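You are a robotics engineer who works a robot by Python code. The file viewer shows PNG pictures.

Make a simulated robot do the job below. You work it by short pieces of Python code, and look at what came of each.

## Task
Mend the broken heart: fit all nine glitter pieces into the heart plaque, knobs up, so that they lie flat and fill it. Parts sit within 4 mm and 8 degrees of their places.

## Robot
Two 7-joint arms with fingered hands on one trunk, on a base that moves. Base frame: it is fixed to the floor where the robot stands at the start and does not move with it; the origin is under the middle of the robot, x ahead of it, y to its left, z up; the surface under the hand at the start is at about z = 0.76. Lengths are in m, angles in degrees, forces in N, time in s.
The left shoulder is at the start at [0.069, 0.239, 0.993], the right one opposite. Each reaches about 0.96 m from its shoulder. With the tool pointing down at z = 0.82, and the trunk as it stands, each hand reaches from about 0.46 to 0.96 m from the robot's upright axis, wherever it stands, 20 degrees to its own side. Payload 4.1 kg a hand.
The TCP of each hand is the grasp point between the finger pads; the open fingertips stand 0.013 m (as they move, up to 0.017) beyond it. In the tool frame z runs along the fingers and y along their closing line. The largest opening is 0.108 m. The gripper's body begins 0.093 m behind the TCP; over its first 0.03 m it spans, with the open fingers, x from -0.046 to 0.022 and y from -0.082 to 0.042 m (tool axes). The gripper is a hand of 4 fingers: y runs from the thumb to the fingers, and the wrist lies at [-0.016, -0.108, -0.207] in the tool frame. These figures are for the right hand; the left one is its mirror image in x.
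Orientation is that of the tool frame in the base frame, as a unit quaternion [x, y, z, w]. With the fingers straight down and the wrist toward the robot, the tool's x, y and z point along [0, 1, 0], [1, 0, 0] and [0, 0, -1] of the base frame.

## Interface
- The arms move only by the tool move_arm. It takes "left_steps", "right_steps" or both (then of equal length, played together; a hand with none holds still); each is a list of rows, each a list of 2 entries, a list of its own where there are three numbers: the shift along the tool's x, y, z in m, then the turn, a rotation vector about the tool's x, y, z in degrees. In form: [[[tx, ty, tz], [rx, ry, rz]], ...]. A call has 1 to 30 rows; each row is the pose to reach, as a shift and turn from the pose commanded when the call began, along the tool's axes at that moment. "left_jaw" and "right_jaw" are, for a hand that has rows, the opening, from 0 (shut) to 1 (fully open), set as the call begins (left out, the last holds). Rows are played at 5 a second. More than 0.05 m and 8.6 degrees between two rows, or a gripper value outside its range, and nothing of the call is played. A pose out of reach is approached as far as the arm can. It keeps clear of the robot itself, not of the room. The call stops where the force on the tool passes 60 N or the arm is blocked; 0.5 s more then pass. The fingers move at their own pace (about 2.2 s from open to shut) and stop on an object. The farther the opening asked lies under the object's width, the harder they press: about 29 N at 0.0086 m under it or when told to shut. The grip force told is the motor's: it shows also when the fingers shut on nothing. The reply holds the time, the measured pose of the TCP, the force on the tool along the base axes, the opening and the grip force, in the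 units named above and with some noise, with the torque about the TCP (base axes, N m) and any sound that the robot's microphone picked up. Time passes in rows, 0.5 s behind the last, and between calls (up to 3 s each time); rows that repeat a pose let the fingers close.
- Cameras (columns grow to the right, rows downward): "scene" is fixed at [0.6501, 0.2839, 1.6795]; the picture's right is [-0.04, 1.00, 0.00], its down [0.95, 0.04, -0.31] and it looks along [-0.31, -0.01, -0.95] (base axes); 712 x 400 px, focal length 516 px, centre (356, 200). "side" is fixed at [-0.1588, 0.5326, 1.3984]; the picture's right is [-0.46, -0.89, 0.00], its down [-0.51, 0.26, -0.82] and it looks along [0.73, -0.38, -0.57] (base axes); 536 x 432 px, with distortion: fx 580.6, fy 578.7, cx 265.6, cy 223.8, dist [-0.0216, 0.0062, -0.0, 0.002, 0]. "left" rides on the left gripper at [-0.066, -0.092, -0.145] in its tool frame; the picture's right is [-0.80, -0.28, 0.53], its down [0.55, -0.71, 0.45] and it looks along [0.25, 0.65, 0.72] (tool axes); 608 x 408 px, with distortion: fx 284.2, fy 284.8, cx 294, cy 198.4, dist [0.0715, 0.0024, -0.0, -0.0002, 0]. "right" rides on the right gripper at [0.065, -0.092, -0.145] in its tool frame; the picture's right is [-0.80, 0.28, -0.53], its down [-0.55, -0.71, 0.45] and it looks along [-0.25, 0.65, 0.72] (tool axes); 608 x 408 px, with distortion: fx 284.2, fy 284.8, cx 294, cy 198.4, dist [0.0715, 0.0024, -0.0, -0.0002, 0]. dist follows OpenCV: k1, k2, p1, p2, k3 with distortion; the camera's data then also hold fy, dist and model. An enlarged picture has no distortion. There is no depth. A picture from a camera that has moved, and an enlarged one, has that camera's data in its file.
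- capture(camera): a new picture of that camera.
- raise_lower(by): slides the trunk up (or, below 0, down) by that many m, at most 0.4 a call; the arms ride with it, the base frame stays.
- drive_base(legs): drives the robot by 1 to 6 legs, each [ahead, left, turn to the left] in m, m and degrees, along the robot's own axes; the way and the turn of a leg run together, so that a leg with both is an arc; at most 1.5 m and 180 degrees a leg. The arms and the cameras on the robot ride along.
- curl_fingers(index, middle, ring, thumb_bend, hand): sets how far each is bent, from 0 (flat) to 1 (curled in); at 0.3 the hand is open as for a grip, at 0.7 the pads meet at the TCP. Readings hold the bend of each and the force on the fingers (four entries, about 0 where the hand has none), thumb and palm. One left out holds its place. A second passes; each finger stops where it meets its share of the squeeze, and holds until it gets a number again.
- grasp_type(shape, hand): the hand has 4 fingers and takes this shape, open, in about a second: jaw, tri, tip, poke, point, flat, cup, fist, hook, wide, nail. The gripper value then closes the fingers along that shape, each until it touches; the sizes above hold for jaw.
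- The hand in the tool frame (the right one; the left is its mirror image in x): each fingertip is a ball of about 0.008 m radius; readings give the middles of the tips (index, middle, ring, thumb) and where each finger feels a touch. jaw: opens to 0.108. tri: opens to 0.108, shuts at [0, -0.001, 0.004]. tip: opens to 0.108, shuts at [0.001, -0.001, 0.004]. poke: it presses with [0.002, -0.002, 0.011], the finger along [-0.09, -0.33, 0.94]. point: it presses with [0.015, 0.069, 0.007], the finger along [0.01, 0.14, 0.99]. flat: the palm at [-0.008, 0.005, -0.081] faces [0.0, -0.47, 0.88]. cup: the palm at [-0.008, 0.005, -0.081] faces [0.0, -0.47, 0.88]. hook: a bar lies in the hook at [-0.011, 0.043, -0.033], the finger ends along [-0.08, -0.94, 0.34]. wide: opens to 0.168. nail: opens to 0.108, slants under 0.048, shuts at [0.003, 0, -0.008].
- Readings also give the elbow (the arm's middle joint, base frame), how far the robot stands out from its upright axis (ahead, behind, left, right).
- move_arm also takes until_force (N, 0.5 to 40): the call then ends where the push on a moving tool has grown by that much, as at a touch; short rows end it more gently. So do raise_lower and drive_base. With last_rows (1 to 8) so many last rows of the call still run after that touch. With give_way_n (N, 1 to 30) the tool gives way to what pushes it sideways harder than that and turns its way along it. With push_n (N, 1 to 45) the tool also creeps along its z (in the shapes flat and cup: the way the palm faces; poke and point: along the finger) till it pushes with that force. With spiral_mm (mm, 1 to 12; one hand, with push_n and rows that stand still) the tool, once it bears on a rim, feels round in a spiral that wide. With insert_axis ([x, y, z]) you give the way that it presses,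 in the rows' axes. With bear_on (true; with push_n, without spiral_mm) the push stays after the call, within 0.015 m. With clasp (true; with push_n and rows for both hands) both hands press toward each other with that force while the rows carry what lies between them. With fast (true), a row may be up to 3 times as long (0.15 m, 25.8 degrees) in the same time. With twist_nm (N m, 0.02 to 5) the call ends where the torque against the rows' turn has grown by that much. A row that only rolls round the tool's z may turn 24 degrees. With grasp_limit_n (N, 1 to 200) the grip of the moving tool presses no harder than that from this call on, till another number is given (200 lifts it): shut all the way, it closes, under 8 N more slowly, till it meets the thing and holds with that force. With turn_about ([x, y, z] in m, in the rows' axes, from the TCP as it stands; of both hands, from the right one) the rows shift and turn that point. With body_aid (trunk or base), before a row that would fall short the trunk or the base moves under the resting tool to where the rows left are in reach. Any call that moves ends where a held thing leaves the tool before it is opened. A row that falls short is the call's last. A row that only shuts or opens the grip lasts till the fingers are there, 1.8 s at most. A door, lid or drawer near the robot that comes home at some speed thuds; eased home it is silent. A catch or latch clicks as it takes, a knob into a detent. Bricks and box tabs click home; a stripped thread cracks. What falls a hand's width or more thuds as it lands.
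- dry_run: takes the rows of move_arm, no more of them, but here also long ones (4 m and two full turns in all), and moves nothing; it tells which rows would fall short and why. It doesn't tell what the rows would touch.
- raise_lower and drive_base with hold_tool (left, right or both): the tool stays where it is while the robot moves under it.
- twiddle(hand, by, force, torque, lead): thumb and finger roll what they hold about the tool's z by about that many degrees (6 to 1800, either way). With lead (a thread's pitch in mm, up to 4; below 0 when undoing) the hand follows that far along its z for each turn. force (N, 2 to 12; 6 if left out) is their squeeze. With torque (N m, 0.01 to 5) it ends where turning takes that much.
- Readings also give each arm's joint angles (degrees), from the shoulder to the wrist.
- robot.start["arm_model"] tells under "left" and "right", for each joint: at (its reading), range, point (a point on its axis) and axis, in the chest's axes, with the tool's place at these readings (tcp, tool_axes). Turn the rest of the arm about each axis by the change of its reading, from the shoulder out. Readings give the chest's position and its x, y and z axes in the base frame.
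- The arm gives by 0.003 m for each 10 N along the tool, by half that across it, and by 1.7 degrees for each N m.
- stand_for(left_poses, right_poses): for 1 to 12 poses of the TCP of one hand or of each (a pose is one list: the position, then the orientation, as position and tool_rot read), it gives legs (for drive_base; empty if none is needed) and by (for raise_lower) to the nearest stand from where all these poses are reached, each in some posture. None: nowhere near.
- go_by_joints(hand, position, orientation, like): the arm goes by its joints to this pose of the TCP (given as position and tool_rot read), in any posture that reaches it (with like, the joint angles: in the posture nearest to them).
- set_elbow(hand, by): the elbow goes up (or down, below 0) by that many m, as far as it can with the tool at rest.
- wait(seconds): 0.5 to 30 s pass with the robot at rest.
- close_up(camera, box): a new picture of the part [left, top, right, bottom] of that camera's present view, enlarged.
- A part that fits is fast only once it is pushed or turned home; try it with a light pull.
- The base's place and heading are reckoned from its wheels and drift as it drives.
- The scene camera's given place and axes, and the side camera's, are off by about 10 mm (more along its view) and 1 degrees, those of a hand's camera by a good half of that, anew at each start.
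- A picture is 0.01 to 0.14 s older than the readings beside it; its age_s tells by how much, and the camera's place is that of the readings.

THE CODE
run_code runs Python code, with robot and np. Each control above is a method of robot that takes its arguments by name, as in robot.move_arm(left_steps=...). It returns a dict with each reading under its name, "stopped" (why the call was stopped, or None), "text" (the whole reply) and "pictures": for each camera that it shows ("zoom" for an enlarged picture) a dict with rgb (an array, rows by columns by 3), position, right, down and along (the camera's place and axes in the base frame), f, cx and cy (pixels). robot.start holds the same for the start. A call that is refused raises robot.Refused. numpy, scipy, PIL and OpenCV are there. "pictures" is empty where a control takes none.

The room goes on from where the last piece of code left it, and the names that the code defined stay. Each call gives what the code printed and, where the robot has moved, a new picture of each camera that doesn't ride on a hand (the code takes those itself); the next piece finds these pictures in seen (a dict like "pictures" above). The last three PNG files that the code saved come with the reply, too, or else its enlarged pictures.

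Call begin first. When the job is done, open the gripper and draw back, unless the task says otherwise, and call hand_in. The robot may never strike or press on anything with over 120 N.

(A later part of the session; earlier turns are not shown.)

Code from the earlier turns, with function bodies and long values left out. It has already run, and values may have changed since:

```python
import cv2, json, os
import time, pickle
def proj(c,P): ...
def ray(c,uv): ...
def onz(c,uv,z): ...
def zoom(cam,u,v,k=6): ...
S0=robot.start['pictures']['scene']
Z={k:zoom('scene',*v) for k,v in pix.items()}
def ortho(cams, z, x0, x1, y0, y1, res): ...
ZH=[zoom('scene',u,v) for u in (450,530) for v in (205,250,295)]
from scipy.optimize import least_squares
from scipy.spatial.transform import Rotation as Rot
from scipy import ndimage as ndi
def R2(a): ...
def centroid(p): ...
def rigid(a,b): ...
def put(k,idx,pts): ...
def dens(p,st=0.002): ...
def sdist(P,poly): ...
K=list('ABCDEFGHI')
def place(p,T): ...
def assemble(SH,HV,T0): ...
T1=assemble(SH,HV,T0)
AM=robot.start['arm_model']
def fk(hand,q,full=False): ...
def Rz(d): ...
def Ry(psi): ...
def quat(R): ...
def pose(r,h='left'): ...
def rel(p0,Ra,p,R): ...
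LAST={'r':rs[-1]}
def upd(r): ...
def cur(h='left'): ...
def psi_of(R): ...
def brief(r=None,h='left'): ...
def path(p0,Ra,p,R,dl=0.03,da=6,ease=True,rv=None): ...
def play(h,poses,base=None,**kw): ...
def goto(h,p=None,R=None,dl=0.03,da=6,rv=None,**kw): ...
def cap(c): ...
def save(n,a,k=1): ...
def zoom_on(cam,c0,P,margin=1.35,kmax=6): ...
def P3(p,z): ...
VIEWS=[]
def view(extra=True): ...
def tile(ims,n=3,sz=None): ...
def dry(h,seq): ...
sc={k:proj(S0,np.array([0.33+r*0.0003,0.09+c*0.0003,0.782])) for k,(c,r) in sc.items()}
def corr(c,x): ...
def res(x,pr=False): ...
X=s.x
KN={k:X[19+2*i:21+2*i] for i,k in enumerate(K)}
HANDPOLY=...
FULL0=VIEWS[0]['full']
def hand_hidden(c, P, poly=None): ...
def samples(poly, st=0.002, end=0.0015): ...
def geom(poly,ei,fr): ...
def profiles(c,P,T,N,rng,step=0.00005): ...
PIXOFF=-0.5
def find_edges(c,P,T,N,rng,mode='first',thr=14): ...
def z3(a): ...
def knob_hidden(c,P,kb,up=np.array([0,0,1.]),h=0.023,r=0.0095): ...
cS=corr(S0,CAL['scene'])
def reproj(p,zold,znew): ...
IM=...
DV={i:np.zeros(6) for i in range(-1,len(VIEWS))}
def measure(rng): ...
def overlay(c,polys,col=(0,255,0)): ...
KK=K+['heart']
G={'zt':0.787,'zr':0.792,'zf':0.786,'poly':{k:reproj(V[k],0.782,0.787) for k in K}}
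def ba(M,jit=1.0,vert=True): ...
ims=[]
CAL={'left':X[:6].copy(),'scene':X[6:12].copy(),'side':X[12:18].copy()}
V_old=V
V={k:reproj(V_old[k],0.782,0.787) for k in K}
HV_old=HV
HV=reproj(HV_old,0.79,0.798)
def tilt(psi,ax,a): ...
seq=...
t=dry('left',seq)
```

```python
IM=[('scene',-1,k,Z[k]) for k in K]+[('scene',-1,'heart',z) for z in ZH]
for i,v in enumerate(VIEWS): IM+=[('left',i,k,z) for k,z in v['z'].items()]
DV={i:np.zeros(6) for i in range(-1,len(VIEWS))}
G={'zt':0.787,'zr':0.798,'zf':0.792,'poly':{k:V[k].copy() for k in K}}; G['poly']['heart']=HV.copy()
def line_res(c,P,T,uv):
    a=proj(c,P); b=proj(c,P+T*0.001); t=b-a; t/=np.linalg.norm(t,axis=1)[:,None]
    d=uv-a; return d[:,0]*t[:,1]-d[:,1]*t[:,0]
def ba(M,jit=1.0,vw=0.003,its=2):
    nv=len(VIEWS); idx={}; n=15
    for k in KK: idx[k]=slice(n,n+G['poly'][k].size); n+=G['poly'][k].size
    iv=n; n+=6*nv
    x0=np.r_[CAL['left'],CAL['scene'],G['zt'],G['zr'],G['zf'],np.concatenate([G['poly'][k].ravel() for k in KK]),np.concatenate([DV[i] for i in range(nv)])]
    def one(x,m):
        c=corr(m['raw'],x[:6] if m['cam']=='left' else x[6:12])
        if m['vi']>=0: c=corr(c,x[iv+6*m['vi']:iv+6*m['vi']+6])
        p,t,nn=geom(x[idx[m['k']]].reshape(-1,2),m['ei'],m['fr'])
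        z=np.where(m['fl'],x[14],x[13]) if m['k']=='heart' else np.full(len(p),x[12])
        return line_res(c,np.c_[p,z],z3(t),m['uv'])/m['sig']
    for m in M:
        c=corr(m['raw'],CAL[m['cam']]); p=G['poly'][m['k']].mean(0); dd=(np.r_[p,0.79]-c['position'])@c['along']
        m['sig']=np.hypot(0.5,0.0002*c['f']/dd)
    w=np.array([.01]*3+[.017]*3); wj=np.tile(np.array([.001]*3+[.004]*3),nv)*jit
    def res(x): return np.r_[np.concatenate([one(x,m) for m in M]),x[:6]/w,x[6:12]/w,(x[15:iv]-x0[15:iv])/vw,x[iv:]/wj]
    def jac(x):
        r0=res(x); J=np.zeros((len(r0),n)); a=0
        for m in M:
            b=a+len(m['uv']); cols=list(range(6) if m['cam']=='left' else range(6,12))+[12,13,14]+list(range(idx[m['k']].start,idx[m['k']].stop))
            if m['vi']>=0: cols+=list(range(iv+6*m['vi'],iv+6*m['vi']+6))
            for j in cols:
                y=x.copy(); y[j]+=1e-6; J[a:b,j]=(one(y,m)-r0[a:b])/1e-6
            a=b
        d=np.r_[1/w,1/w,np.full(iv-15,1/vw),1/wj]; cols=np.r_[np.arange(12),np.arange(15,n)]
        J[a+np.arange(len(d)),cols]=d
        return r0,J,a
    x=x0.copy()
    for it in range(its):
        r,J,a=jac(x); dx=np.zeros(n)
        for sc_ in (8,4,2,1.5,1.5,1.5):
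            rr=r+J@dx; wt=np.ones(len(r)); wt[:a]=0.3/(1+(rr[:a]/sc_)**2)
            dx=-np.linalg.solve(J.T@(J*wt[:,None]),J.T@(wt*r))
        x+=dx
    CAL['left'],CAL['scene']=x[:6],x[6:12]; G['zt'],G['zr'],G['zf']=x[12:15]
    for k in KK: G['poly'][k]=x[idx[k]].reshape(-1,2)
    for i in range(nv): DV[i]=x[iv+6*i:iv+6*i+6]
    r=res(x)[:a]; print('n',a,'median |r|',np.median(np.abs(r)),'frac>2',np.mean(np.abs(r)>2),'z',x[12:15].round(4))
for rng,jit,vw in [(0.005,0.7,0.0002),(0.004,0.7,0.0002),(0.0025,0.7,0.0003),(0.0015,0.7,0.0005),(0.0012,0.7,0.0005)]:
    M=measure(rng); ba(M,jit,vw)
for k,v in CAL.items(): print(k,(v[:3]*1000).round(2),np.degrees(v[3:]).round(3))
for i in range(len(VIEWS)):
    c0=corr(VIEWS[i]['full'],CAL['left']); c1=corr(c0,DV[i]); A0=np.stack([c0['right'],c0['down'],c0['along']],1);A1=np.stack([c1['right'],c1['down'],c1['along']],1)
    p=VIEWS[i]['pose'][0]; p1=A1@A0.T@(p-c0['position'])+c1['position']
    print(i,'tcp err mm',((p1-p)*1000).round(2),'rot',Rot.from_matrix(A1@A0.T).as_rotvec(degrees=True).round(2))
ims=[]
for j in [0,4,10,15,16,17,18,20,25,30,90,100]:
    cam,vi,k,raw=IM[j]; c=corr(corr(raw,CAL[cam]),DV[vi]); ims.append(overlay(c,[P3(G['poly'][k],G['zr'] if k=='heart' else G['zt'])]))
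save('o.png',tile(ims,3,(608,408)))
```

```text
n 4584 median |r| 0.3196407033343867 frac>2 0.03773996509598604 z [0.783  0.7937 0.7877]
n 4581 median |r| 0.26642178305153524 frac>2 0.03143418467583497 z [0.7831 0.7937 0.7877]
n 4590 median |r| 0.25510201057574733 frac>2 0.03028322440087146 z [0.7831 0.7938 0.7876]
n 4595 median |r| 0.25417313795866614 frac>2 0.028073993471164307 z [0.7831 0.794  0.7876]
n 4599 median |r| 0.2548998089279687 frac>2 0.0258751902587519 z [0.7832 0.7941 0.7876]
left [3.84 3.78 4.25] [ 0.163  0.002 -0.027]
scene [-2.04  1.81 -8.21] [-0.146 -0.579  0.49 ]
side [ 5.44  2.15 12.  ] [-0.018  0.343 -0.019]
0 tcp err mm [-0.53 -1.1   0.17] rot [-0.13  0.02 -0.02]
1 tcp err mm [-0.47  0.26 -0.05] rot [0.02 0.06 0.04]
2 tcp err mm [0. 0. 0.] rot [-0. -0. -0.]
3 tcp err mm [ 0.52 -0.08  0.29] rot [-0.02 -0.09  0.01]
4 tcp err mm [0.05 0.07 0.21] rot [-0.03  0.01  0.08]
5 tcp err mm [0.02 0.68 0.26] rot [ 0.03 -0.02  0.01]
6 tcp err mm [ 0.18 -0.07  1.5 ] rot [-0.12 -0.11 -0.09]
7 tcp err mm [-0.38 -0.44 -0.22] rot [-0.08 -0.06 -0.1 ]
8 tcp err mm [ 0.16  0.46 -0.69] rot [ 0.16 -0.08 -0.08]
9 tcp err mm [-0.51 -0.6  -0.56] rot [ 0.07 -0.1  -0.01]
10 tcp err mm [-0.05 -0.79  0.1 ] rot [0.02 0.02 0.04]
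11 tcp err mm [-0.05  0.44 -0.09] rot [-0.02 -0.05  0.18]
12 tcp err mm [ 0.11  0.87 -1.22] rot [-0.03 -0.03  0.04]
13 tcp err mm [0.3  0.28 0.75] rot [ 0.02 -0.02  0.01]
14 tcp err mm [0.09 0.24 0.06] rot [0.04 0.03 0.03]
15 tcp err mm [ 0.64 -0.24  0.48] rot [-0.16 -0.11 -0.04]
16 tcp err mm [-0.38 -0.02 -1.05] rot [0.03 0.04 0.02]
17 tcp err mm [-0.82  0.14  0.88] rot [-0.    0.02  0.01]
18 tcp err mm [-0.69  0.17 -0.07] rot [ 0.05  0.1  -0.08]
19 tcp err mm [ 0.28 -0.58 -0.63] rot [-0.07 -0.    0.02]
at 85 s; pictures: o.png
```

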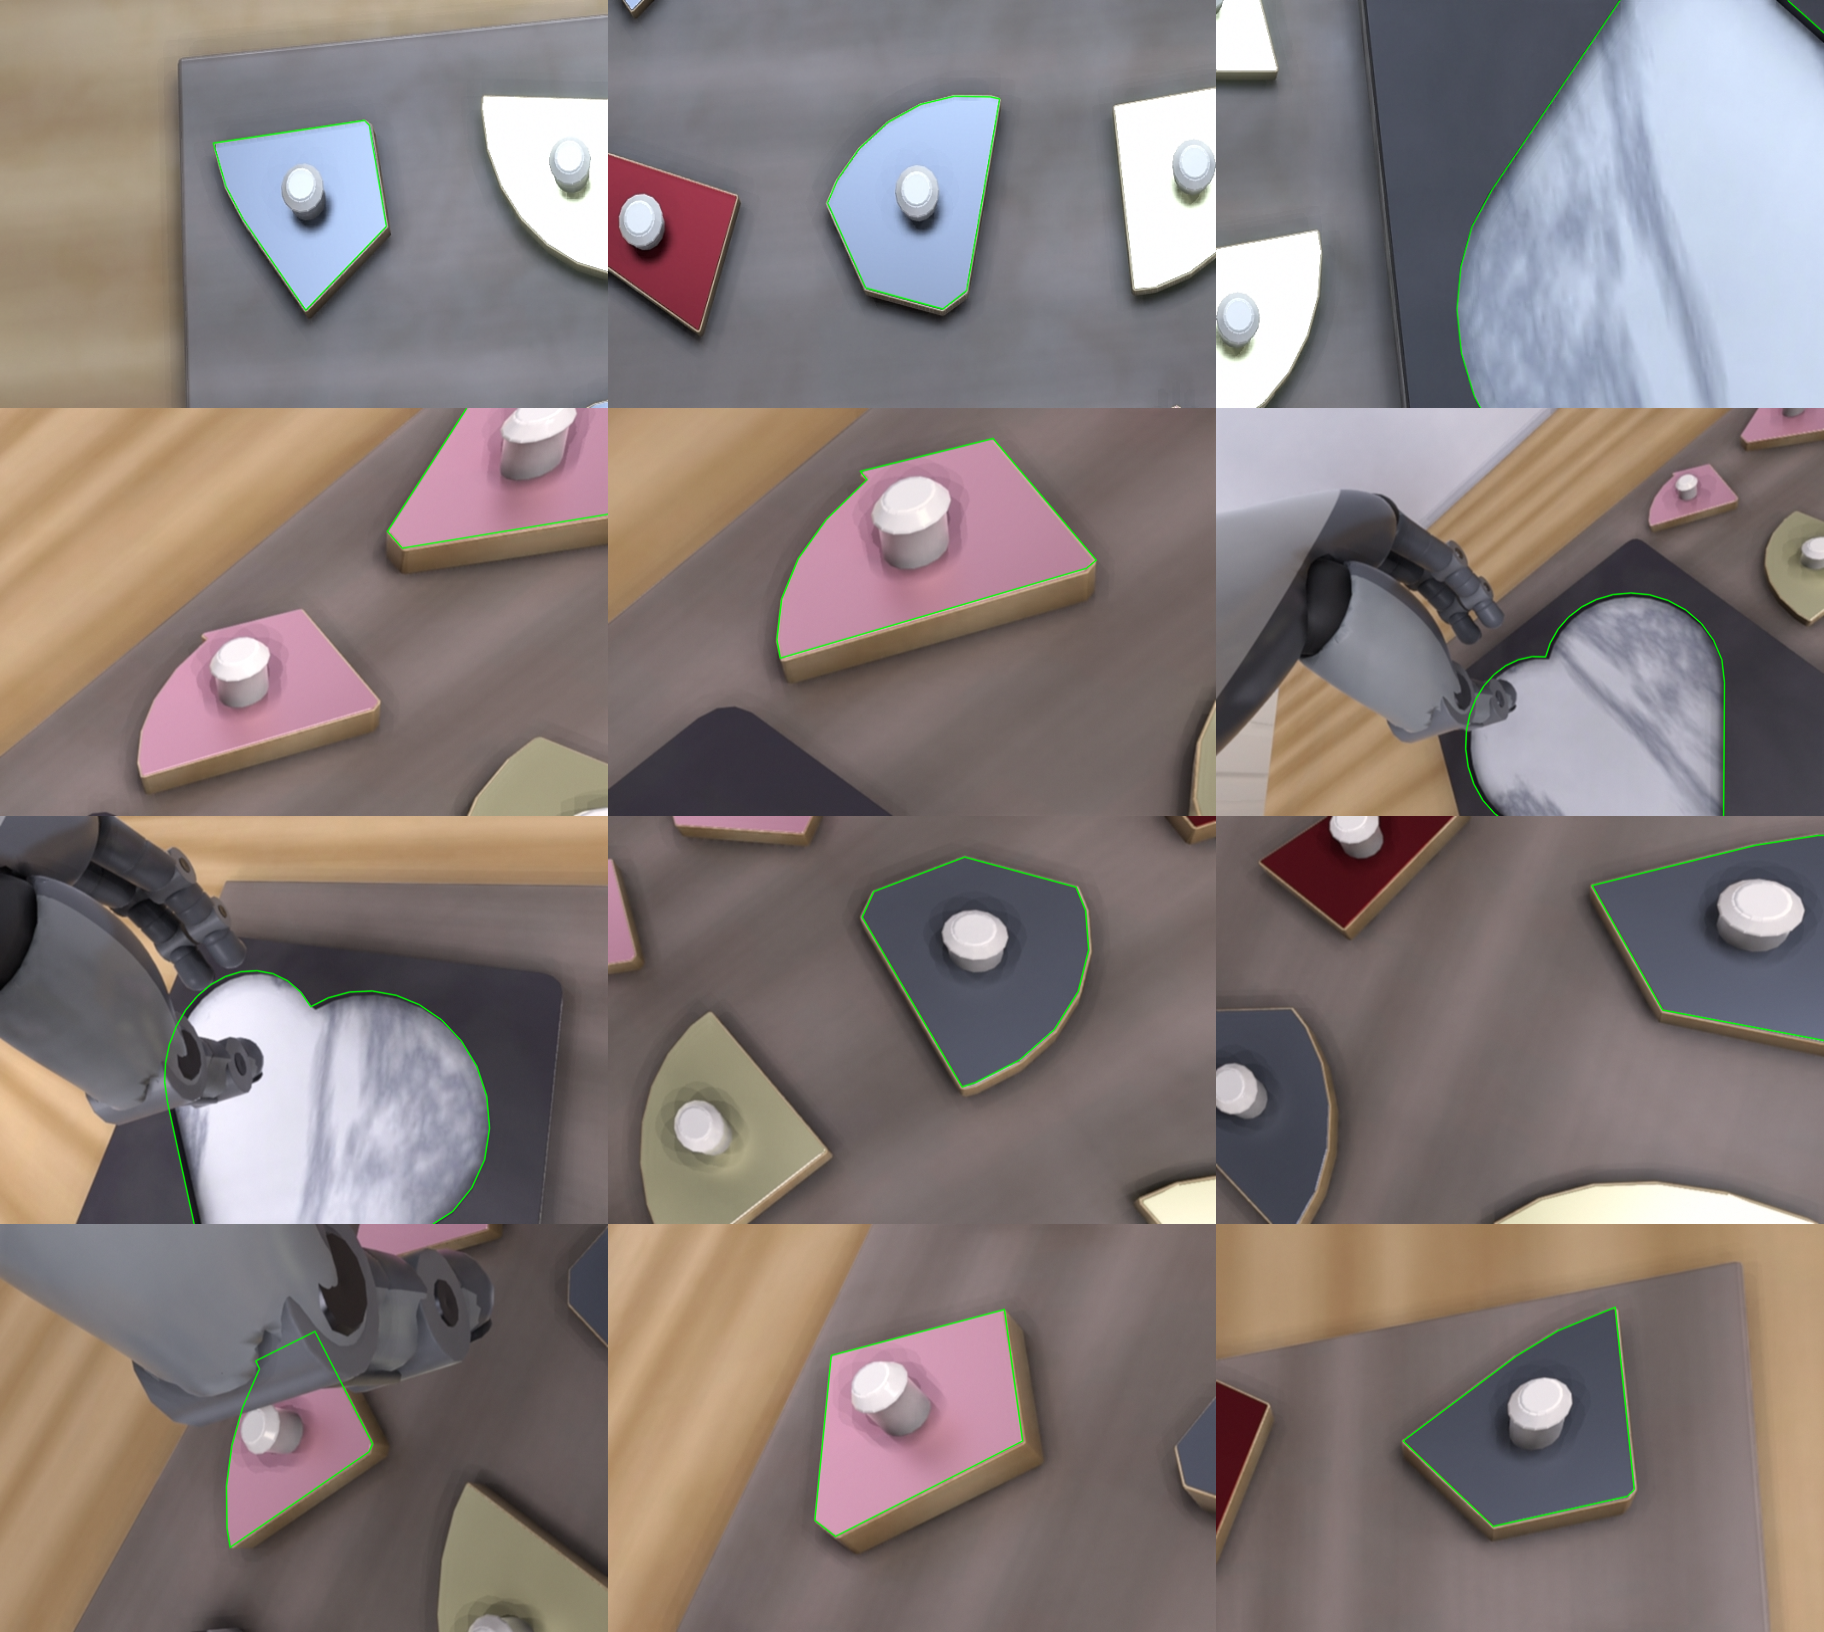

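```python
ZT,ZR,ZF=G['zt'],G['zr'],G['zf']; HV=G['poly']['heart']; V={k:G['poly'][k] for k in K}
C0={k:centroid(V[k])[0] for k in K}; SH={k:V[k]-C0[k] for k in K}
cS=corr(S0,CAL['scene'])
off=centroid(HV)[0]-centroid(HV_old)[0]
T1=assemble(SH,HV,{k:T1[k]+np.r_[off,0] for k in K})
for k in K: print(k,C0[k].round(4),'knob-centroid',((onz(cS,sc[k],ZT+0.020)[:2]-C0[k])*1000).round(1),T1[k][:2].round(4),np.degrees(T1[k][2]).round(1))
def circ(c,r,z,n=24): a=np.linspace(0,2*np.pi,n,endpoint=False); return np.c_[c[0]+r*np.cos(a),c[1]+r*np.sin(a),np.full(n,z)]
ims=[]
for j in [16,20,90,100]:
    cam,vi,k,raw=IM[j]; c=corr(corr(raw,CAL[cam]),DV[vi]); ims.append(overlay(c,[P3(V[k],ZT-0.009),circ(C0[k],0.007,ZT),circ(C0[k],0.008,ZT+0.016),circ(C0[k],0.005,ZT+0.020)]))
save('o.png',tile(ims,2),1.4)
goto('left',(0.46,0.50,0.83),Ry(0)); brief()
r=goto('left',(0.46,0.50,0.79),Ry(0),dl=0.002,until_force=3); brief()
p,R=cur(); print([ (p+R@np.array(t)).round(4) for t in r['left_fingertips']], r['left_finger forces'])
goto('left',(0.46,0.50,0.86),Ry(0)); brief()
```

```text
gaps [2.32914175 1.25454059] rms 0.12349736245657399
A [0.4177 0.1349] knob-centroid [1.  0.9] [0.4452 0.5548] -169.5
B [0.4063 0.2278] knob-centroid [1.3 0.3] [0.4897 0.5724] 110.7
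C [0.3947 0.3209] knob-centroid [ 1.  -0.3] [0.4161 0.516 ] 140.4
D [0.5146 0.1467] knob-centroid [0.8 1. ] [0.401  0.4818] -99.8
E [0.5032 0.2397] knob-centroid [0.4 0.1] [0.5163 0.4733] 161.1
F [0.4927 0.3332] knob-centroid [ 0.1 -0.4] [0.4948 0.4318] -128.9
G [0.6093 0.157 ] knob-centroid [0.2 0.8] [0.4656 0.5043] 75.9
H [0.6003 0.2515] knob-centroid [-0.  -0.1] [0.4506 0.4559] -59.2
I [0.5889 0.3445] knob-centroid [ 0.1 -0.4] [0.5076 0.5304] -44.3
left p [0.4602 0.4974 0.8286] psi -0.2 z-axis [ 0.003 -0.003 -1.   ] F [-0.5, -0.8, 0.4] open 0.034 gf 0.1 q [-33.0, 88.7, 32.2, 133.5, 68.9, -59.2, 39.9] elb [0.0233, 0.6202, 1.0156] chest z 1.0 stopped None
    ["left joints allow a turn about the tool's z of: [210.0, -140.0]"]
STOPPED stopped in row 23 (left hand): the force on the tool changed by as much as was asked; the commanded pose now lies on the row's line, as far along as the tool got
left p [0.4612 0.5012 0.7988] psi -0.2 z-axis [-0.    -0.003 -1.   ] F [0.0, -0.2, 0.3] open 0.0337 gf 0.0 q [-32.4, 88.3, 25.8, 133.0, 64.0, -55.4, 41.1] elb [0.0214, 0.6197, 1.0068] chest z 0.9998 stopped stopped in row 23 (left hand): the force on the tool changed by as much as was asked; the commanded pose now lies on the row's line, as far along as the tool got
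    ["left joints allow a turn about the tool's z of: [210.0, -130.0]", "stopped in row 23 (left hand): the force on the tool changed by as much as was asked; the commanded pose now lies on the row's line, as far along as the tool got"]
[array([0.4854, 0.4921, 0.7949]), array([0.4852, 0.5104, 0.7951]), array([0.4534, 0.5284, 0.8587]), array([0.4363, 0.5025, 0.7956])] [0.0, 0.0, 0.0, 0.0, 1.2, 0.0]
left p [0.4604 0.5012 0.8599] psi 0.0 z-axis [-0.001  0.001 -1.   ] F [0.8, 0.1, 0.5] open 0.0347 gf 0.1 q [-31.8, 88.9, 37.1, 132.9, 73.6, -63.6, 38.1] elb [0.0244, 0.6227, 1.0197] chest z 0.9998 stopped None
    ["left joints allow a turn about the tool's z of: [210.0, -140.0]"]
at 93 s; pictures: scene, side, o.png
```

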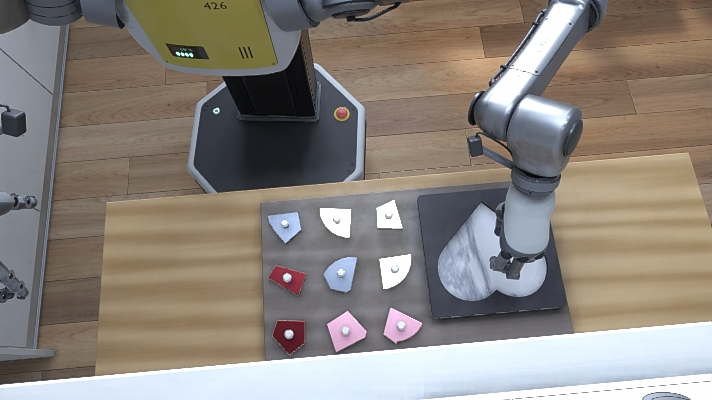

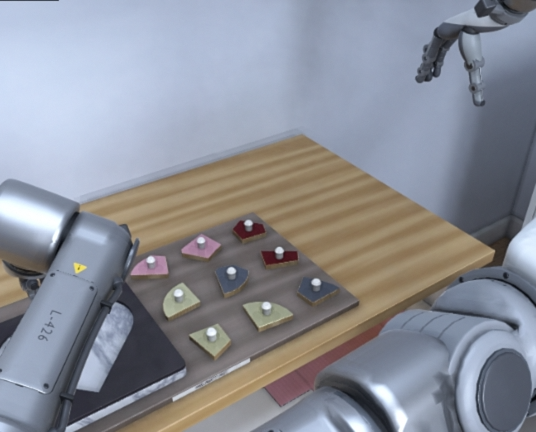

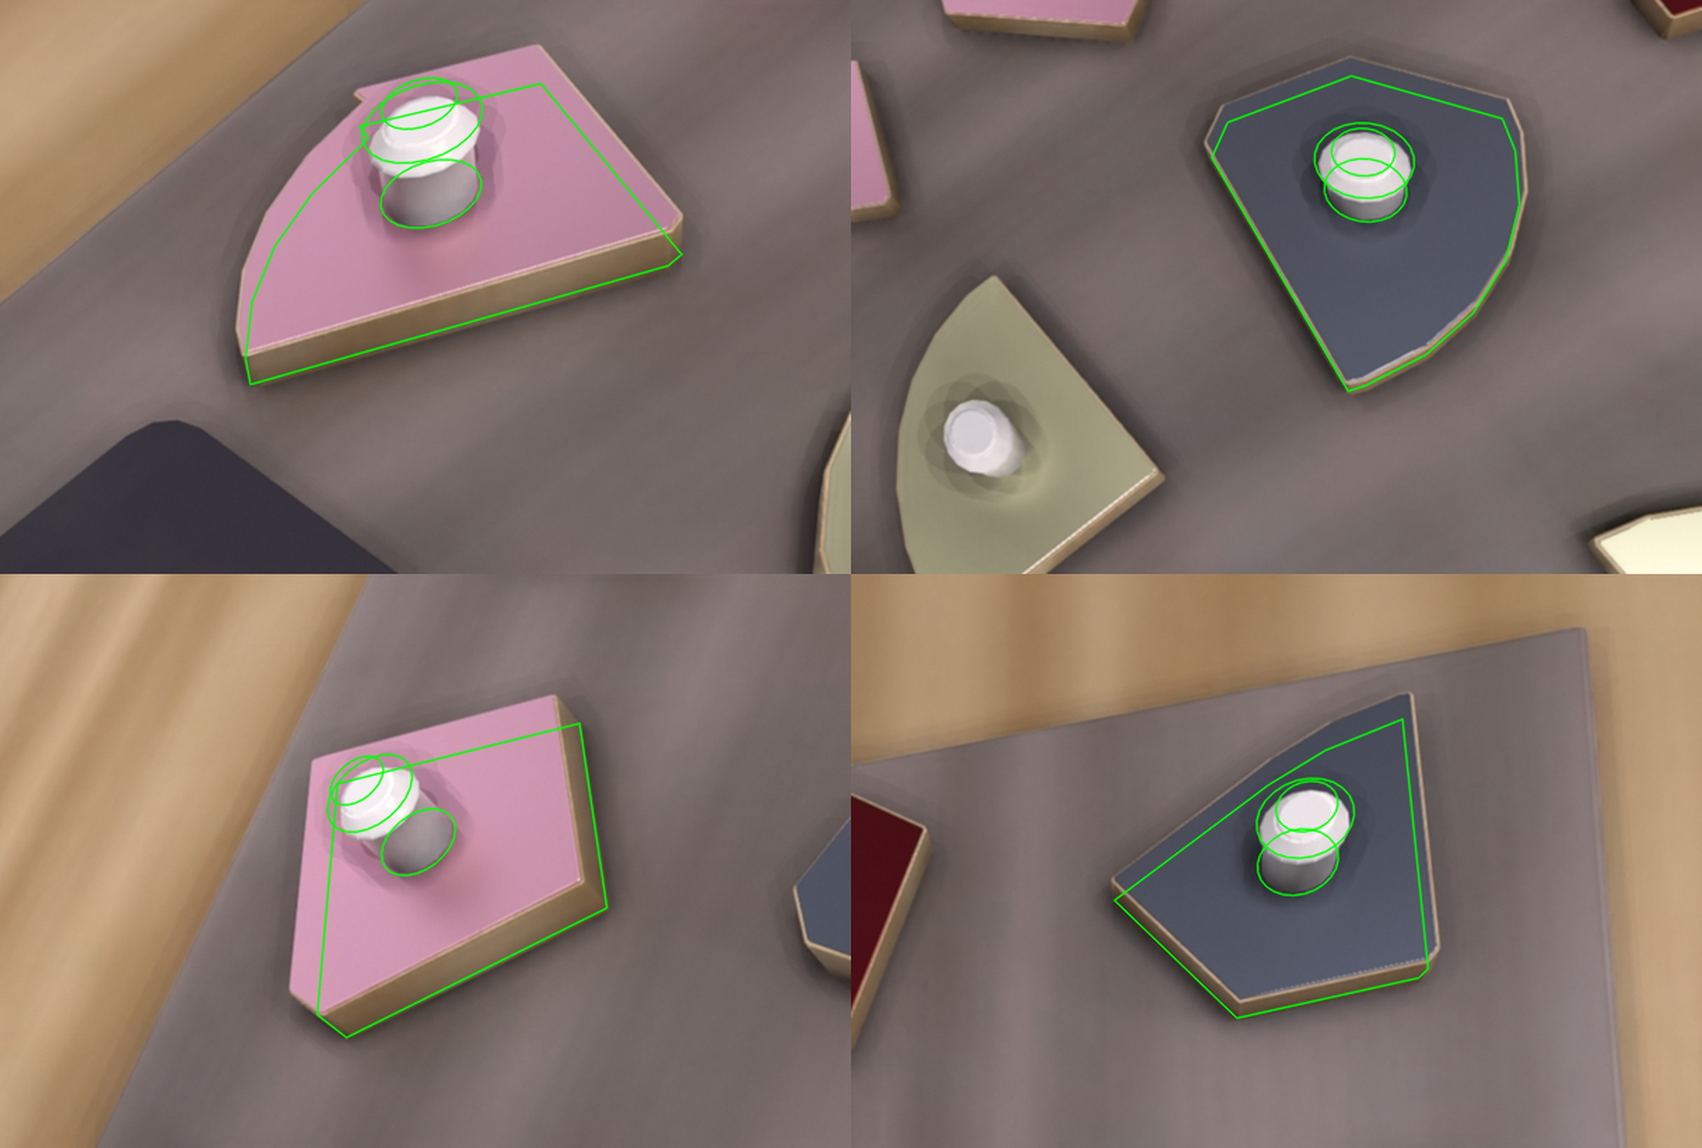

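```python
RNG=np.array(AM['left']['range'])
def ik(p,R,chest,q0,w=0.02):
    qm=RNG.mean(1); hr=(RNG[:,1]-RNG[:,0])/2
    def res(q):
        P,Rt,pts=fk('left',q,True)
        marg=np.minimum(q-RNG[:,0],RNG[:,1]-q)
        return np.r_[(P+chest-p)*1000,Rot.from_matrix(Rt@R.T).as_rotvec(degrees=True)*3,np.clip(30-marg,0,None)**2*0.002,(q-q0)*0.002,max(0,25+q[5])*0.02]
    s=least_squares(res,np.clip(q0,RNG[:,0]+1,RNG[:,1]-1),bounds=(RNG[:,0],RNG[:,1]),max_nfev=40)
    q=s.x; return q,np.linalg.norm(s.fun[:6]),np.minimum(q-RNG[:,0],RNG[:,1]-q).min()
t0=time.time()
for dz in (0,0.15,0.28):
    ch=np.array([0.002,0.0015,0.995+dz]); print('trunk',dz)
    angs=list(range(-180,121,30)); print('        ',''.join('%6d'%a for a in angs))
    for nm,p in [('pickA',C0['A']),('pickC',C0['C']),('pickD',C0['D']),('pickF',C0['F']),('pickG',C0['G']),('putD',T1['D'][:2]),('putF',T1['F'][:2]),('putA',T1['A'][:2])]:
        out={}
        for lst in ([a for a in angs if a>=-30],[a for a in angs if a<=-30][::-1]):
            q=np.array([30,80,-20,130,80,-70,30.])
            for a in lst:
                q,e,m=ik(np.r_[p,0.81],Ry(a),ch,q); out[a]=m if e<2 else -1
        print('%8s'%nm,''.join('%6.0f'%out[a] for a in angs))
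print(time.time()-t0)
```

```text
trunk 0
           -180  -150  -120   -90   -60   -30     0    30    60    90   120
   pickA     22    18    10     1    -1    -1    -1    -1     0     6     0
   pickC      3     8    11    15     1    -1    -1    -1    -1    -1    -1
   pickD     24    26    27    18     8     1     0     1     7     6     2
   pickF     23    24    25    25    14     5    -1    -1    -1     1    -1
   pickG     18    24    27    38    26    18    16    17    21    11     5
    putD     18    19    24    30    23    11     2    -1    -1     2     0
    putF     20    20    24    33    27    16    10     7     9     7     0
    putA     12    18    19    25    28    26    16    12    11    15    12
trunk 0.15
           -180  -150  -120   -90   -60   -30     0    30    60    90   120
   pickA     25    21    15     6     0     0     4     8     1    -1    -1
   pickC     20    22    20    13     5     4    -1    -1    -1    -1    -1
   pickD     27    27    27    24    15    10    10     9     5    -1    -1
   pickF     26    27    37    28    18    11     7     7     6     0    -1
   pickG     25    27    38    43    31    25    25    18    18     0     1
    putD     17    19    20    23    25    12    16     6     2     4    -1
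    putF     26    25    27    41    30    20    14    13    11    12    -1
    putA     15    24    26    36    39    31    26    19    17    18     6
trunk 0.28
           -180  -150  -120   -90   -60   -30     0    30    60    90   120
   pickA     35    34    27    19    17    13    16    23    12     2    -1
   pickC     17    18    20    18    19    17    13    12    12    11     2
   pickD     28    39    45    34    27    25    26    21    12     3    -1
   pickF     27    29    43    39    29    24    23    26    21    12     5
   pickG     26    28    46    55    43    39    39    22    15     7     2
    putD     26    28    39    44    35    26    23    20    23    19    12
    putF     25    27    35    51    40    32    28    28    22    18    11
    putA     13    24    27    40    52    41    35    32    31    14    19
22.98111629486084
at 93 s; pictures: none, as the robot has not moved
```

```python
goto('left',(0.50,0.45,0.89),Ry(-10))
r=upd(robot.raise_lower(by=0.25,hold_tool='both')); brief(); brief(h='right')
t=dry('left',[(np.r_[C0['D'],0.86],Ry(0)),(np.r_[C0['D'],0.796],Ry(0)),(np.r_[C0['D'],0.86],Ry(0)),(np.r_[T1['D'][:2],0.86],Ry(-100)),(np.r_[T1['D'][:2],0.80],Ry(-100))]); print(t)
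if 'every row' in t:
    goto('left',np.r_[C0['D'],0.86],Ry(0)); brief()
    save('l.png',cap('left'),1.5)
```

```text
left p [0.5007 0.449  0.8882] psi -10.0 z-axis [-0.004  0.002 -1.   ] F [-0.7, -0.4, -0.5] open 0.035 gf 0.1 q [-58.4, 118.4, 20.4, 123.8, 29.5, -18.1, 79.0] elb [0.14, 0.5879, 1.3002] chest z 1.1596 stopped None
    ['left hand out of reach, approached as far as the arm can: row 1']
right p [ 0.5189 -0.1719  1.0182] psi -0.0 z-axis [-0.004 -0.001 -1.   ] F [-0.3, 0.4, 0.3] open 0.1077 gf 0.0 q [83.8, 70.4, -65.3, 127.0, -112.3, 82.3, -102.8] elb [0.3433, -0.5159, 1.2492] chest z 1.1596 stopped None
    ['left hand out of reach, approached as far as the arm can: row 1']
left hand would fall short: row 2, 3, 4, 5, 6, 7, 8, 9, 10 (row 2: joint 1, 2 at its end (1 is at the shoulder); short by 0.013 m and 0.0 degrees; another posture of the arm reaches the last pose; with body_aid the robot looks for a place from which the rows are in reach)
at 97 s; pictures: scene, side
```

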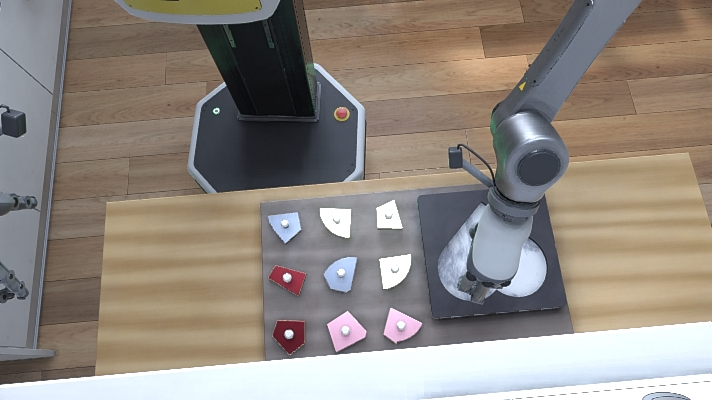

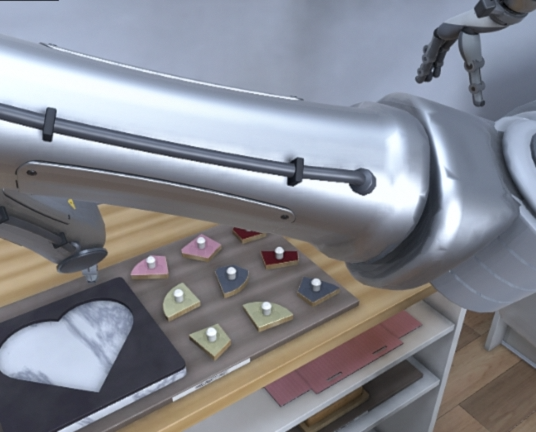

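```python
r=upd(robot.raise_lower(by=0.09)); brief()
def chest(): return np.array(LAST['r']['chest position'])
def best_q(p,R,q0=(25,65,-20,115,80,-55,20.)):
    q,e,m=ik(np.array(p,float),R,chest(),np.array(q0,float)); return q,e,m
for p,a in [((0.5,0.40,0.97),-30),(np.r_[C0['D'],0.8],0),(np.r_[T1['D'][:2],0.8],-100),(np.r_[T1['C'][:2],0.8],25),(np.r_[C0['C'],0.8],-115)]:
    q,e,m=best_q(p,Ry(a)); print(q.round(0),round(e,2),round(m),(fk('left',q,True)[2][3]+chest()).round(3))
q,e,m=best_q((0.5,0.40,0.97),Ry(-30))
r=upd(robot.go_by_joints(hand='left',position=[0.5,0.40,0.97],orientation=list(map(float,quat(Ry(-30)))),like=list(map(float,q)))); brief()
t=dry('left',[(np.r_[C0['D'],0.86],Ry(0)),(np.r_[C0['D'],0.796],Ry(0)),(np.r_[C0['D'],0.86],Ry(0)),(np.r_[T1['D'][:2],0.86],Ry(-100)),(np.r_[T1['D'][:2],0.80],Ry(-100))]); print(t)
```

```text
left p [0.5007 0.4493 0.9779] psi -10.0 z-axis [-0.004  0.002 -1.   ] F [0.3, 0.5, 0.4] open 0.035 gf 0.1 q [-57.0, 118.4, 19.0, 123.9, 29.7, -18.0, 78.9] elb [0.1409, 0.5861, 1.3862] chest z 1.2483 stopped None
[ -0.  78.  -8. 130.  68. -55.  13.] 0.01 14 [0.103 0.612 1.166]
[ 19.  37. -56. 121.   2. -83.  68.] 0.01 23 [0.218 0.438 0.954]
[  2.  71. -16. 101. 106. -78. -91.] 0.0 37 [0.11  0.596 1.115]
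[-15.  81. -35. 120.   6. -48.  95.] 0.01 24 [0.045 0.613 1.172]
[ 15.  68. -37. 118.  98. -72. -79.] 0.0 26 [0.17  0.58  1.102]
left p [0.4997 0.399  0.9702] psi -30.2 z-axis [-0.001 -0.003 -1.   ] F [-0.6, -0.2, -0.7] open 0.035 gf 0.0 q [0.0, 79.0, -8.3, 130.8, 68.0, -54.7, 13.9] elb [0.1021, 0.6158, 1.1705] chest z 1.2486 stopped None
every row is in reach
at 101 s; pictures: scene, side
```

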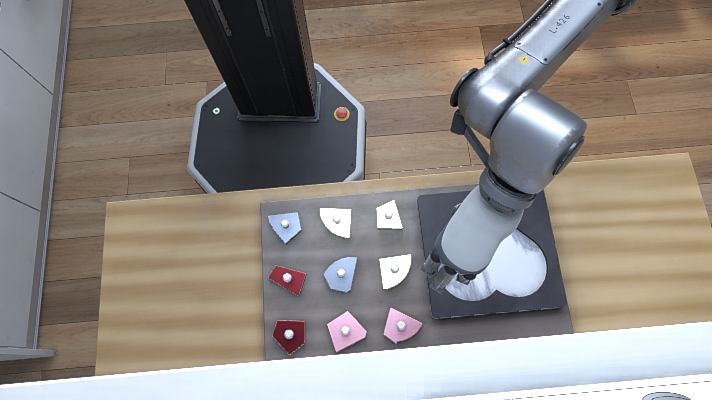

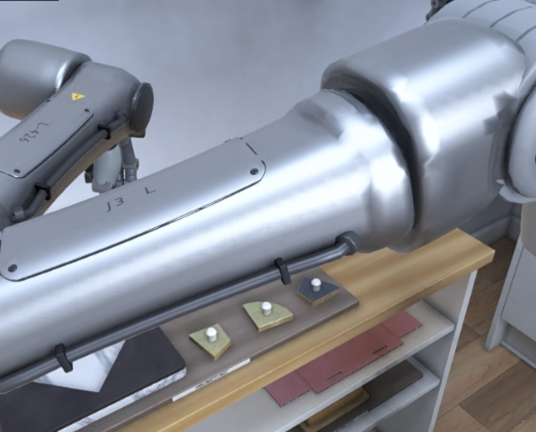

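```python
TH=0.009; ZP=ZF+TH
# pose of each piece: origin = centre of the top face, and a rotation
PP={k:(np.r_[C0[k],ZT],np.eye(3)) for k in K}; PLACED=[]
def world(k,PPk=None):
    o_,R=PPk or PP[k]; return z3(SH[k])@R.T+o_
def prism_hidden(c,P,k,PPk,margin=0.002):
    o_,R=PPk; Pl=(P-o_)@R; d=(c['position']-o_)@R-Pl; hid=np.zeros(len(P),bool)
    for zz in np.linspace(-TH,0,5):
        t=(zz-Pl[:,2])/d[:,2]; Q=Pl+t[:,None]*d
        hid|=(sdist(Q[:,:2],SH[k])<margin)&(t*d[:,2]>0.0012)
    return hid
def vis(c,P,me,PPs,left=True,mask=None):
    ok=np.ones(len(P),bool)
    for j,pp in PPs.items():
        if np.linalg.norm(P[:,:2]-pp[0][:2],axis=1).min()>0.12: continue
        ok&=~knob_hidden(c,P,pp[0],pp[1][:,2],0.0165,0.0095)
        if j!=me: ok&=~prism_hidden(c,P,j,pp)
    if left: ok&=~hand_hidden(c,P,mask)
    return ok
def meas_piece(c,k,PPs,rng,left=True,mask=None,st=0.002):
    o_,R=PPs[k]; ei,fr=samples(SH[k],st); p,t,n=geom(SH[k],ei,fr); p,t,n=z3(p),z3(t),z3(n)
    P=p@R.T+o_; uv,ok,off=find_edges(c,P,t@R.T,n@R.T,rng)
    ok&=vis(c,P,k,PPs,left,mask)&vis(c,P-n@R.T*rng,k,{k:PPs[k]},left,mask)
    return p[ok],t[ok],uv[ok]
def meas_heart(c,PPs,rng,left=True,mask=None):
    ei,fr=samples(HV,0.003); p,t,n=geom(HV,ei,fr); fl=((c['position'][:2]-p)*n).sum(1)<0
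    P=np.c_[p,np.where(fl,ZF,ZR)]; uv,ok,off=find_edges(c,P,z3(t),z3(n),rng,'dark',40)
    ok&=vis(c,P,None,PPs,left,mask)&vis(c,np.c_[p-n*0.003,np.full(len(p),ZF)],None,PPs,left,mask)
    for j,pp in PPs.items():
        if pp[0][2]<ZP+0.004: ok&=sdist(p,world(j,pp)[:,:2])>0.005
    return P[ok],z3(t)[ok],uv[ok]
def moved(c,x,p):
    # camera c moved by a world shift x[:3] and a turn x[3:] about the point p
    Rm=Rot.from_rotvec(x[3:6]).as_matrix(); d=dict(c); d['position']=Rm@(c['position']-p)+p+x[:3]
    for a in ('right','down','along'): d[a]=Rm@c[a]
    return d
def sig_of(c,P): return np.hypot(0.5,0.0002*c['f']/np.median((P-c['position'])@c['along']))
def shoot(targets,nheart=True):
    r=upd(robot.wait(seconds=0.5)); raw=cap('left'); c=corr(raw,CAL['left']); S={'r':r,'pose':pose(r),'full':c,'z':{}}
    for k,pp in targets.items():
        Pw=world(k,pp)
        if ((Pw-c['position'])@c['along']).min()<0.05 or np.linalg.norm(pp[0]-c['position'])>0.40: continue
        if hand_hidden(c,Pw).all() and k!=HELD.get('k'): continue
        z=zoom_on('left',c,Pw,1.4)
        if z is not None: S['z'][k]=corr(z,CAL['left'])
    if nheart:
        ei,fr=samples(HV,0.003); p,_,_=geom(HV,ei,fr); P=P3(p,ZR); uv=proj(c,P)
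        ok=(((P-c['position'])@c['along'])>0.05)&(uv[:,0]>3)&(uv[:,0]<605)&(uv[:,1]>3)&(uv[:,1]<405)&vis(c,P,None,targets)
        for j in PLACED: ok&=sdist(p,world(j)[:,:2])>0.005
        i=0
        while ok.sum()>6 and i<5:
            cand=np.where(ok)[0]; cnt=[((np.abs(uv[ok]-uv[j])<(85,55)).all(1)).sum() for j in cand]; j=cand[np.argmax(cnt)]
            grp=ok&(np.abs(uv-uv[j])<(85,55)).all(1); m=(uv[grp].min(0)+uv[grp].max(0))/2
            S['z']['h%d'%i]=corr(zoom('left',m[0],m[1],3),CAL['left']); ok&=~grp; i+=1
    return S
HELD={}
WJ=np.array([.0008]*3+[.002]*3)
def fitcam(S,PPs,skip=(),mask=None,rngs=(0.003,0.0015,0.001),x0=None):
    x=np.zeros(6) if x0 is None else x0.copy(); p=S['pose'][0]; n={}
    for rng in rngs:
        Ms=[]
        for k,c0 in S['z'].items():
            if k in skip: continue
            c=moved(c0,x,p)
            if k[0]=='h': P,T,uv=meas_heart(c,PPs,rng,mask=mask)
            else:
                P,T,uv=meas_piece(c,k,PPs,rng,mask=mask,st=0.003); P=P@PPs[k][1].T+PPs[k][0]; T=T@PPs[k][1].T
            n[k]=len(P)
            if len(P)>3: Ms.append((c0,P,T,uv,sig_of(c,P)))
        if not Ms: return x,n,None
        def res(y): return np.concatenate([line_res(moved(c0,y,p),P,T,uv)/s for c0,P,T,uv,s in Ms])
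        x,cov,r=irls(res,x,np.zeros(6),WJ)
    return x,n,(np.median(np.abs(r)),np.sqrt(np.diag(cov)))
def irls(res,x,mu,w,dw=0.3):
    x=x.copy()
    for it in range(2):
        r=res(x); J=np.stack([(res(x+1e-6*e)-r)/1e-6 for e in np.eye(len(x))],1); dx=np.zeros(len(x))
        for sc_ in (8,4,2,1.5,1.2,1.2):
            wt=dw/(1+((r+J@dx)/sc_)**2); H=J.T@(J*wt[:,None])+np.diag(1/w**2)
            dx=-np.linalg.solve(H,J.T@(wt*r)+(x-mu)/w**2)
        x+=dx
    return x,np.linalg.inv(H),res(x)
def truepose(S,x): p,R=S['pose']; return p+x[:3],Rot.from_rotvec(x[3:]).as_matrix()@R
def show(S,x,PPs,keys=None,extra=(),name='o.png',n=3):
    ims=[]
    for k in (keys or ['full']+list(S['z'])):
        c=moved(S['full'] if k=='full' else S['z'][k],x,S['pose'][0])
        pol=[world(j,pp) for j,pp in PPs.items()]+[P3(HV,ZR)]
        pol=[P for P in pol if ((P-c['position'])@c['along']).min()>0.03]
        ims.append(overlay(c,pol))
    save(name,tile(ims+list(extra),n,(608,408)))
def settle(p,R,tol=0.0004,n=3,**kw):
    for i in range(n):
        p0,Ra=cur()
        if np.linalg.norm(p-p0)<tol and np.linalg.norm(Rot.from_matrix(R@Ra.T).as_rotvec(degrees=True))<0.3: break
        goto('left',p,R,**kw)
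goto('left',np.r_[C0['D'],0.86],Ry(0)); brief()
goto('left',np.r_[C0['D'],0.82],Ry(0)); brief(); settle(np.r_[C0['D'],0.82],Ry(0)); brief()
S=shoot(PP,False); x,n,st=fitcam(S,PP); print((x[:3]*1000).round(2),np.degrees(x[3:]).round(2),n,st)
show(S,x,PP); print(LAST['r']['left_fingertips'])
```

```text
left p [0.5168 0.1483 0.8586] psi 0.2 z-axis [-0.001  0.004 -1.   ] F [-0.1, -0.6, 0.3] open 0.035 gf 0.1 q [19.0, 32.5, -47.2, 128.0, 4.5, -93.8, 59.8] elb [0.219, 0.4155, 0.9402] chest z 1.2485 stopped None
    ["left joints allow a turn about the tool's z of: [270.0, -50.0]"]
left p [0.5153 0.1487 0.8217] psi 0.2 z-axis [-0.001  0.004 -1.   ] F [-0.1, 0.2, 0.8] open 0.035 gf 0.1 q [16.2, 32.0, -48.9, 123.6, 1.3, -88.0, 60.1] elb [0.2024, 0.4179, 0.9324] chest z 1.2486 stopped None
    ["left joints allow a turn about the tool's z of: [310.0, -60.0]"]
left p [0.5126 0.1462 0.8202] psi 0.2 z-axis [-0.006  0.006 -1.   ] F [0.7, 0.3, 0.2] open 0.035 gf 0.1 q [16.2, 31.6, -49.1, 123.7, 1.1, -88.5, 60.1] elb [0.2005, 0.4137, 0.9296] chest z 1.2486 stopped None
    ["left joints allow a turn about the tool's z of: [310.0, -60.0]"]
[-0.4   1.47  0.08] [-0.04 -0.03 -0.03] {'D': 38, 'E': 23, 'G': 12, 'I': 33} (np.float64(0.3262183485486971), array([0.00014681, 0.00012311, 0.00025758, 0.00112385, 0.00145101,
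       0.00063355]))
[[-0.009, 0.0242, 0.0039], [0.0093, 0.024, 0.0037], [0.027, -0.0079, -0.06], [0.0012, -0.0249, 0.0032]]
at 107 s; pictures: scene, side, o.png
```

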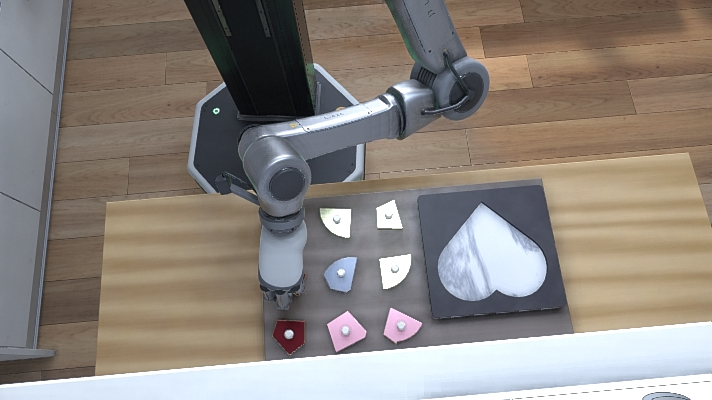

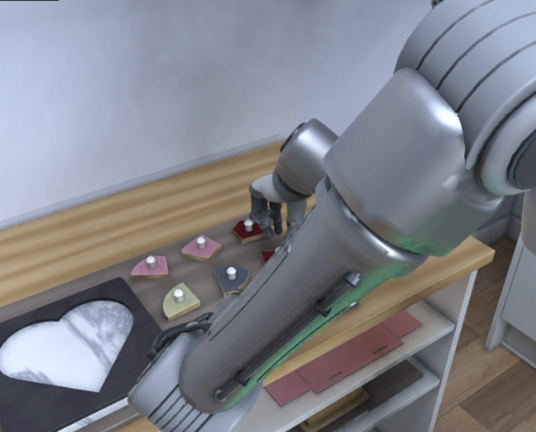

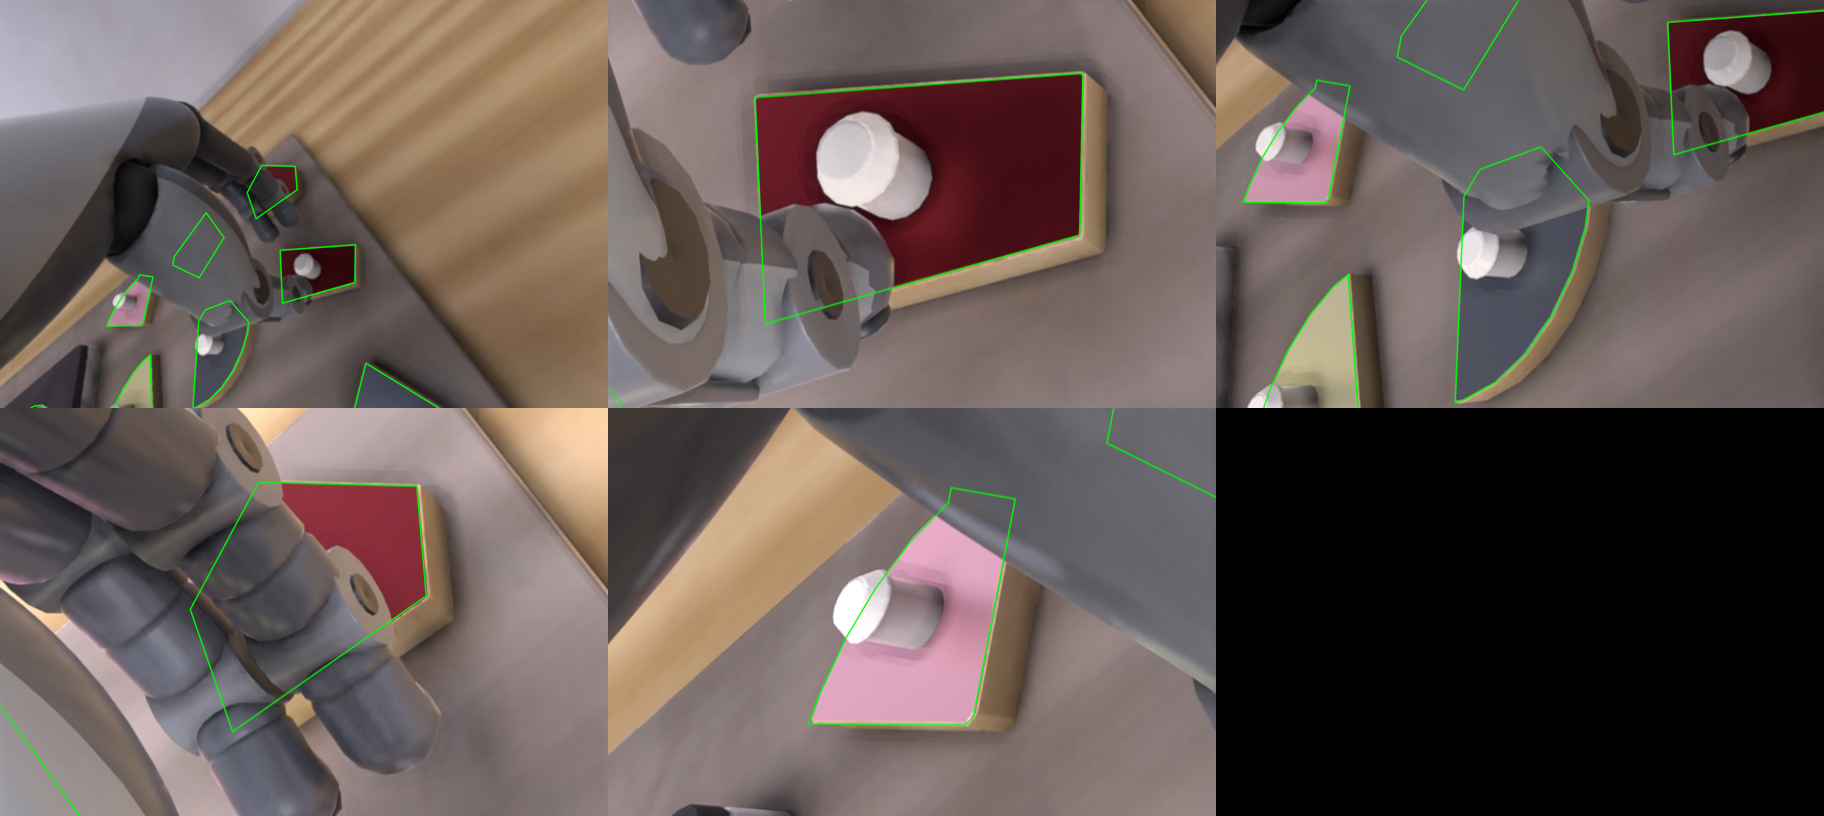

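```python
def step(d,rv=(0,0,0),rows=1,**kw):
    p,R=cur(); t=R.T@np.array(d,float); w=R.T@np.array(rv,float)
    return upd(robot.move_arm(left_steps=[[list(map(float,t*(i+1)/rows)),list(map(float,w*(i+1)/rows))] for i in range(rows)],**kw))
pb,Rb=cur(); acc=np.zeros(3)
for d in [(0,0,0)]*2+[(.5,0,0)]*5+[(-.5,0,0)]*5+[(0,.5,0)]*5+[(0,-.5,0)]*5+[(0,0,-1)]*4+[(0,0,1)]*4:
    d=np.array(d)/1000; step(d); acc+=d; p,R=cur()
    print((acc*1000).round(1),((p-pb)*1000).round(1),Rot.from_matrix(R@Rb.T).as_rotvec(degrees=True).round(2),LAST['r']['chest position'][2])
```

```text
[0. 0. 0.] [ 0.1  0.  -0.1] [0. 0. 0.] 1.2486
[0. 0. 0.] [ 0.   0.  -0.1] [0. 0. 0.] 1.2486
[0.5 0.  0. ] [ 0.   0.  -0.1] [0. 0. 0.] 1.2486
[1. 0. 0.] [ 0.8 -1.1 -0.2] [0. 0. 0.] 1.2486
[1.5 0.  0. ] [ 0.8 -1.1 -0.2] [0. 0. 0.] 1.2486
[2. 0. 0.] [ 0.8 -0.6 -0.1] [0. 0. 0.] 1.2486
[2.5 0.  0. ] [ 1.2 -0.9  0.5] [0. 0. 0.] 1.2486
[2. 0. 0.] [ 1.2 -1.   0.6] [0. 0. 0.] 1.2486
[1.5 0.  0. ] [ 0.7 -0.5  0.5] [0. 0. 0.] 1.2486
[1. 0. 0.] [ 0.6 -0.5  0.5] [0. 0. 0.] 1.2486
[0.5 0.  0. ] [ 0.5 -0.9 -1. ] [0. 0. 0.] 1.2486
[0. 0. 0.] [-0.5 -0.3  0.3] [0. 0. 0.] 1.2501
[0.  0.5 0. ] [-0.5 -0.4  0.3] [0. 0. 0.] 1.25
[0. 1. 0.] [-0.7  0.2  0.6] [0. 0. 0.] 1.25
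[0.  1.5 0. ] [ 0.7  2.5 -0.3] [0. 0. 0.] 1.25
[0. 2. 0.] [-0.2  0.4 -0.2] [0. 0. 0.] 1.25
[0.  2.5 0. ] [-0.5  0.9 -0.5] [0. 0. 0.] 1.25
[0. 2. 0.] [-1.3 -0.3  0.9] [0. 0. 0.] 1.25
[0.  1.5 0. ] [0.1 0.  0.9] [0. 0. 0.] 1.25
[0. 1. 0.] [-0.9  0.3  1.1] [0. 0. 0.] 1.25
[0.  0.5 0. ] [-0.9  0.3  1. ] [0. 0. 0.] 1.25
[0. 0. 0.] [-0.9  0.3  1. ] [0. 0. 0.] 1.25
[ 0.  0. -1.] [-1.  -1.5 -2.3] [0. 0. 0.] 1.25
[ 0.  0. -2.] [-1.3 -0.9 -2. ] [0. 0. 0.] 1.25
[ 0.  0. -3.] [-0.2  0.3 -2.5] [0. 0. 0.] 1.25
[ 0.  0. -4.] [ 0.8  0.3 -3.2] [0. 0. 0.] 1.25
[ 0.  0. -3.] [-0.4 -0.9 -2.2] [0. 0. 0.] 1.25
[ 0.  0. -2.] [ 0.4  0.2 -0.1] [0. 0. 0.] 1.25
[ 0.  0. -1.] [ 0.4  0.2 -0.1] [0. 0. 0.] 1.25
[0. 0. 0.] [ 0.4 -0.9  0.5] [0. 0. 0.] 1.25
at 120 s; pictures: scene, side
```

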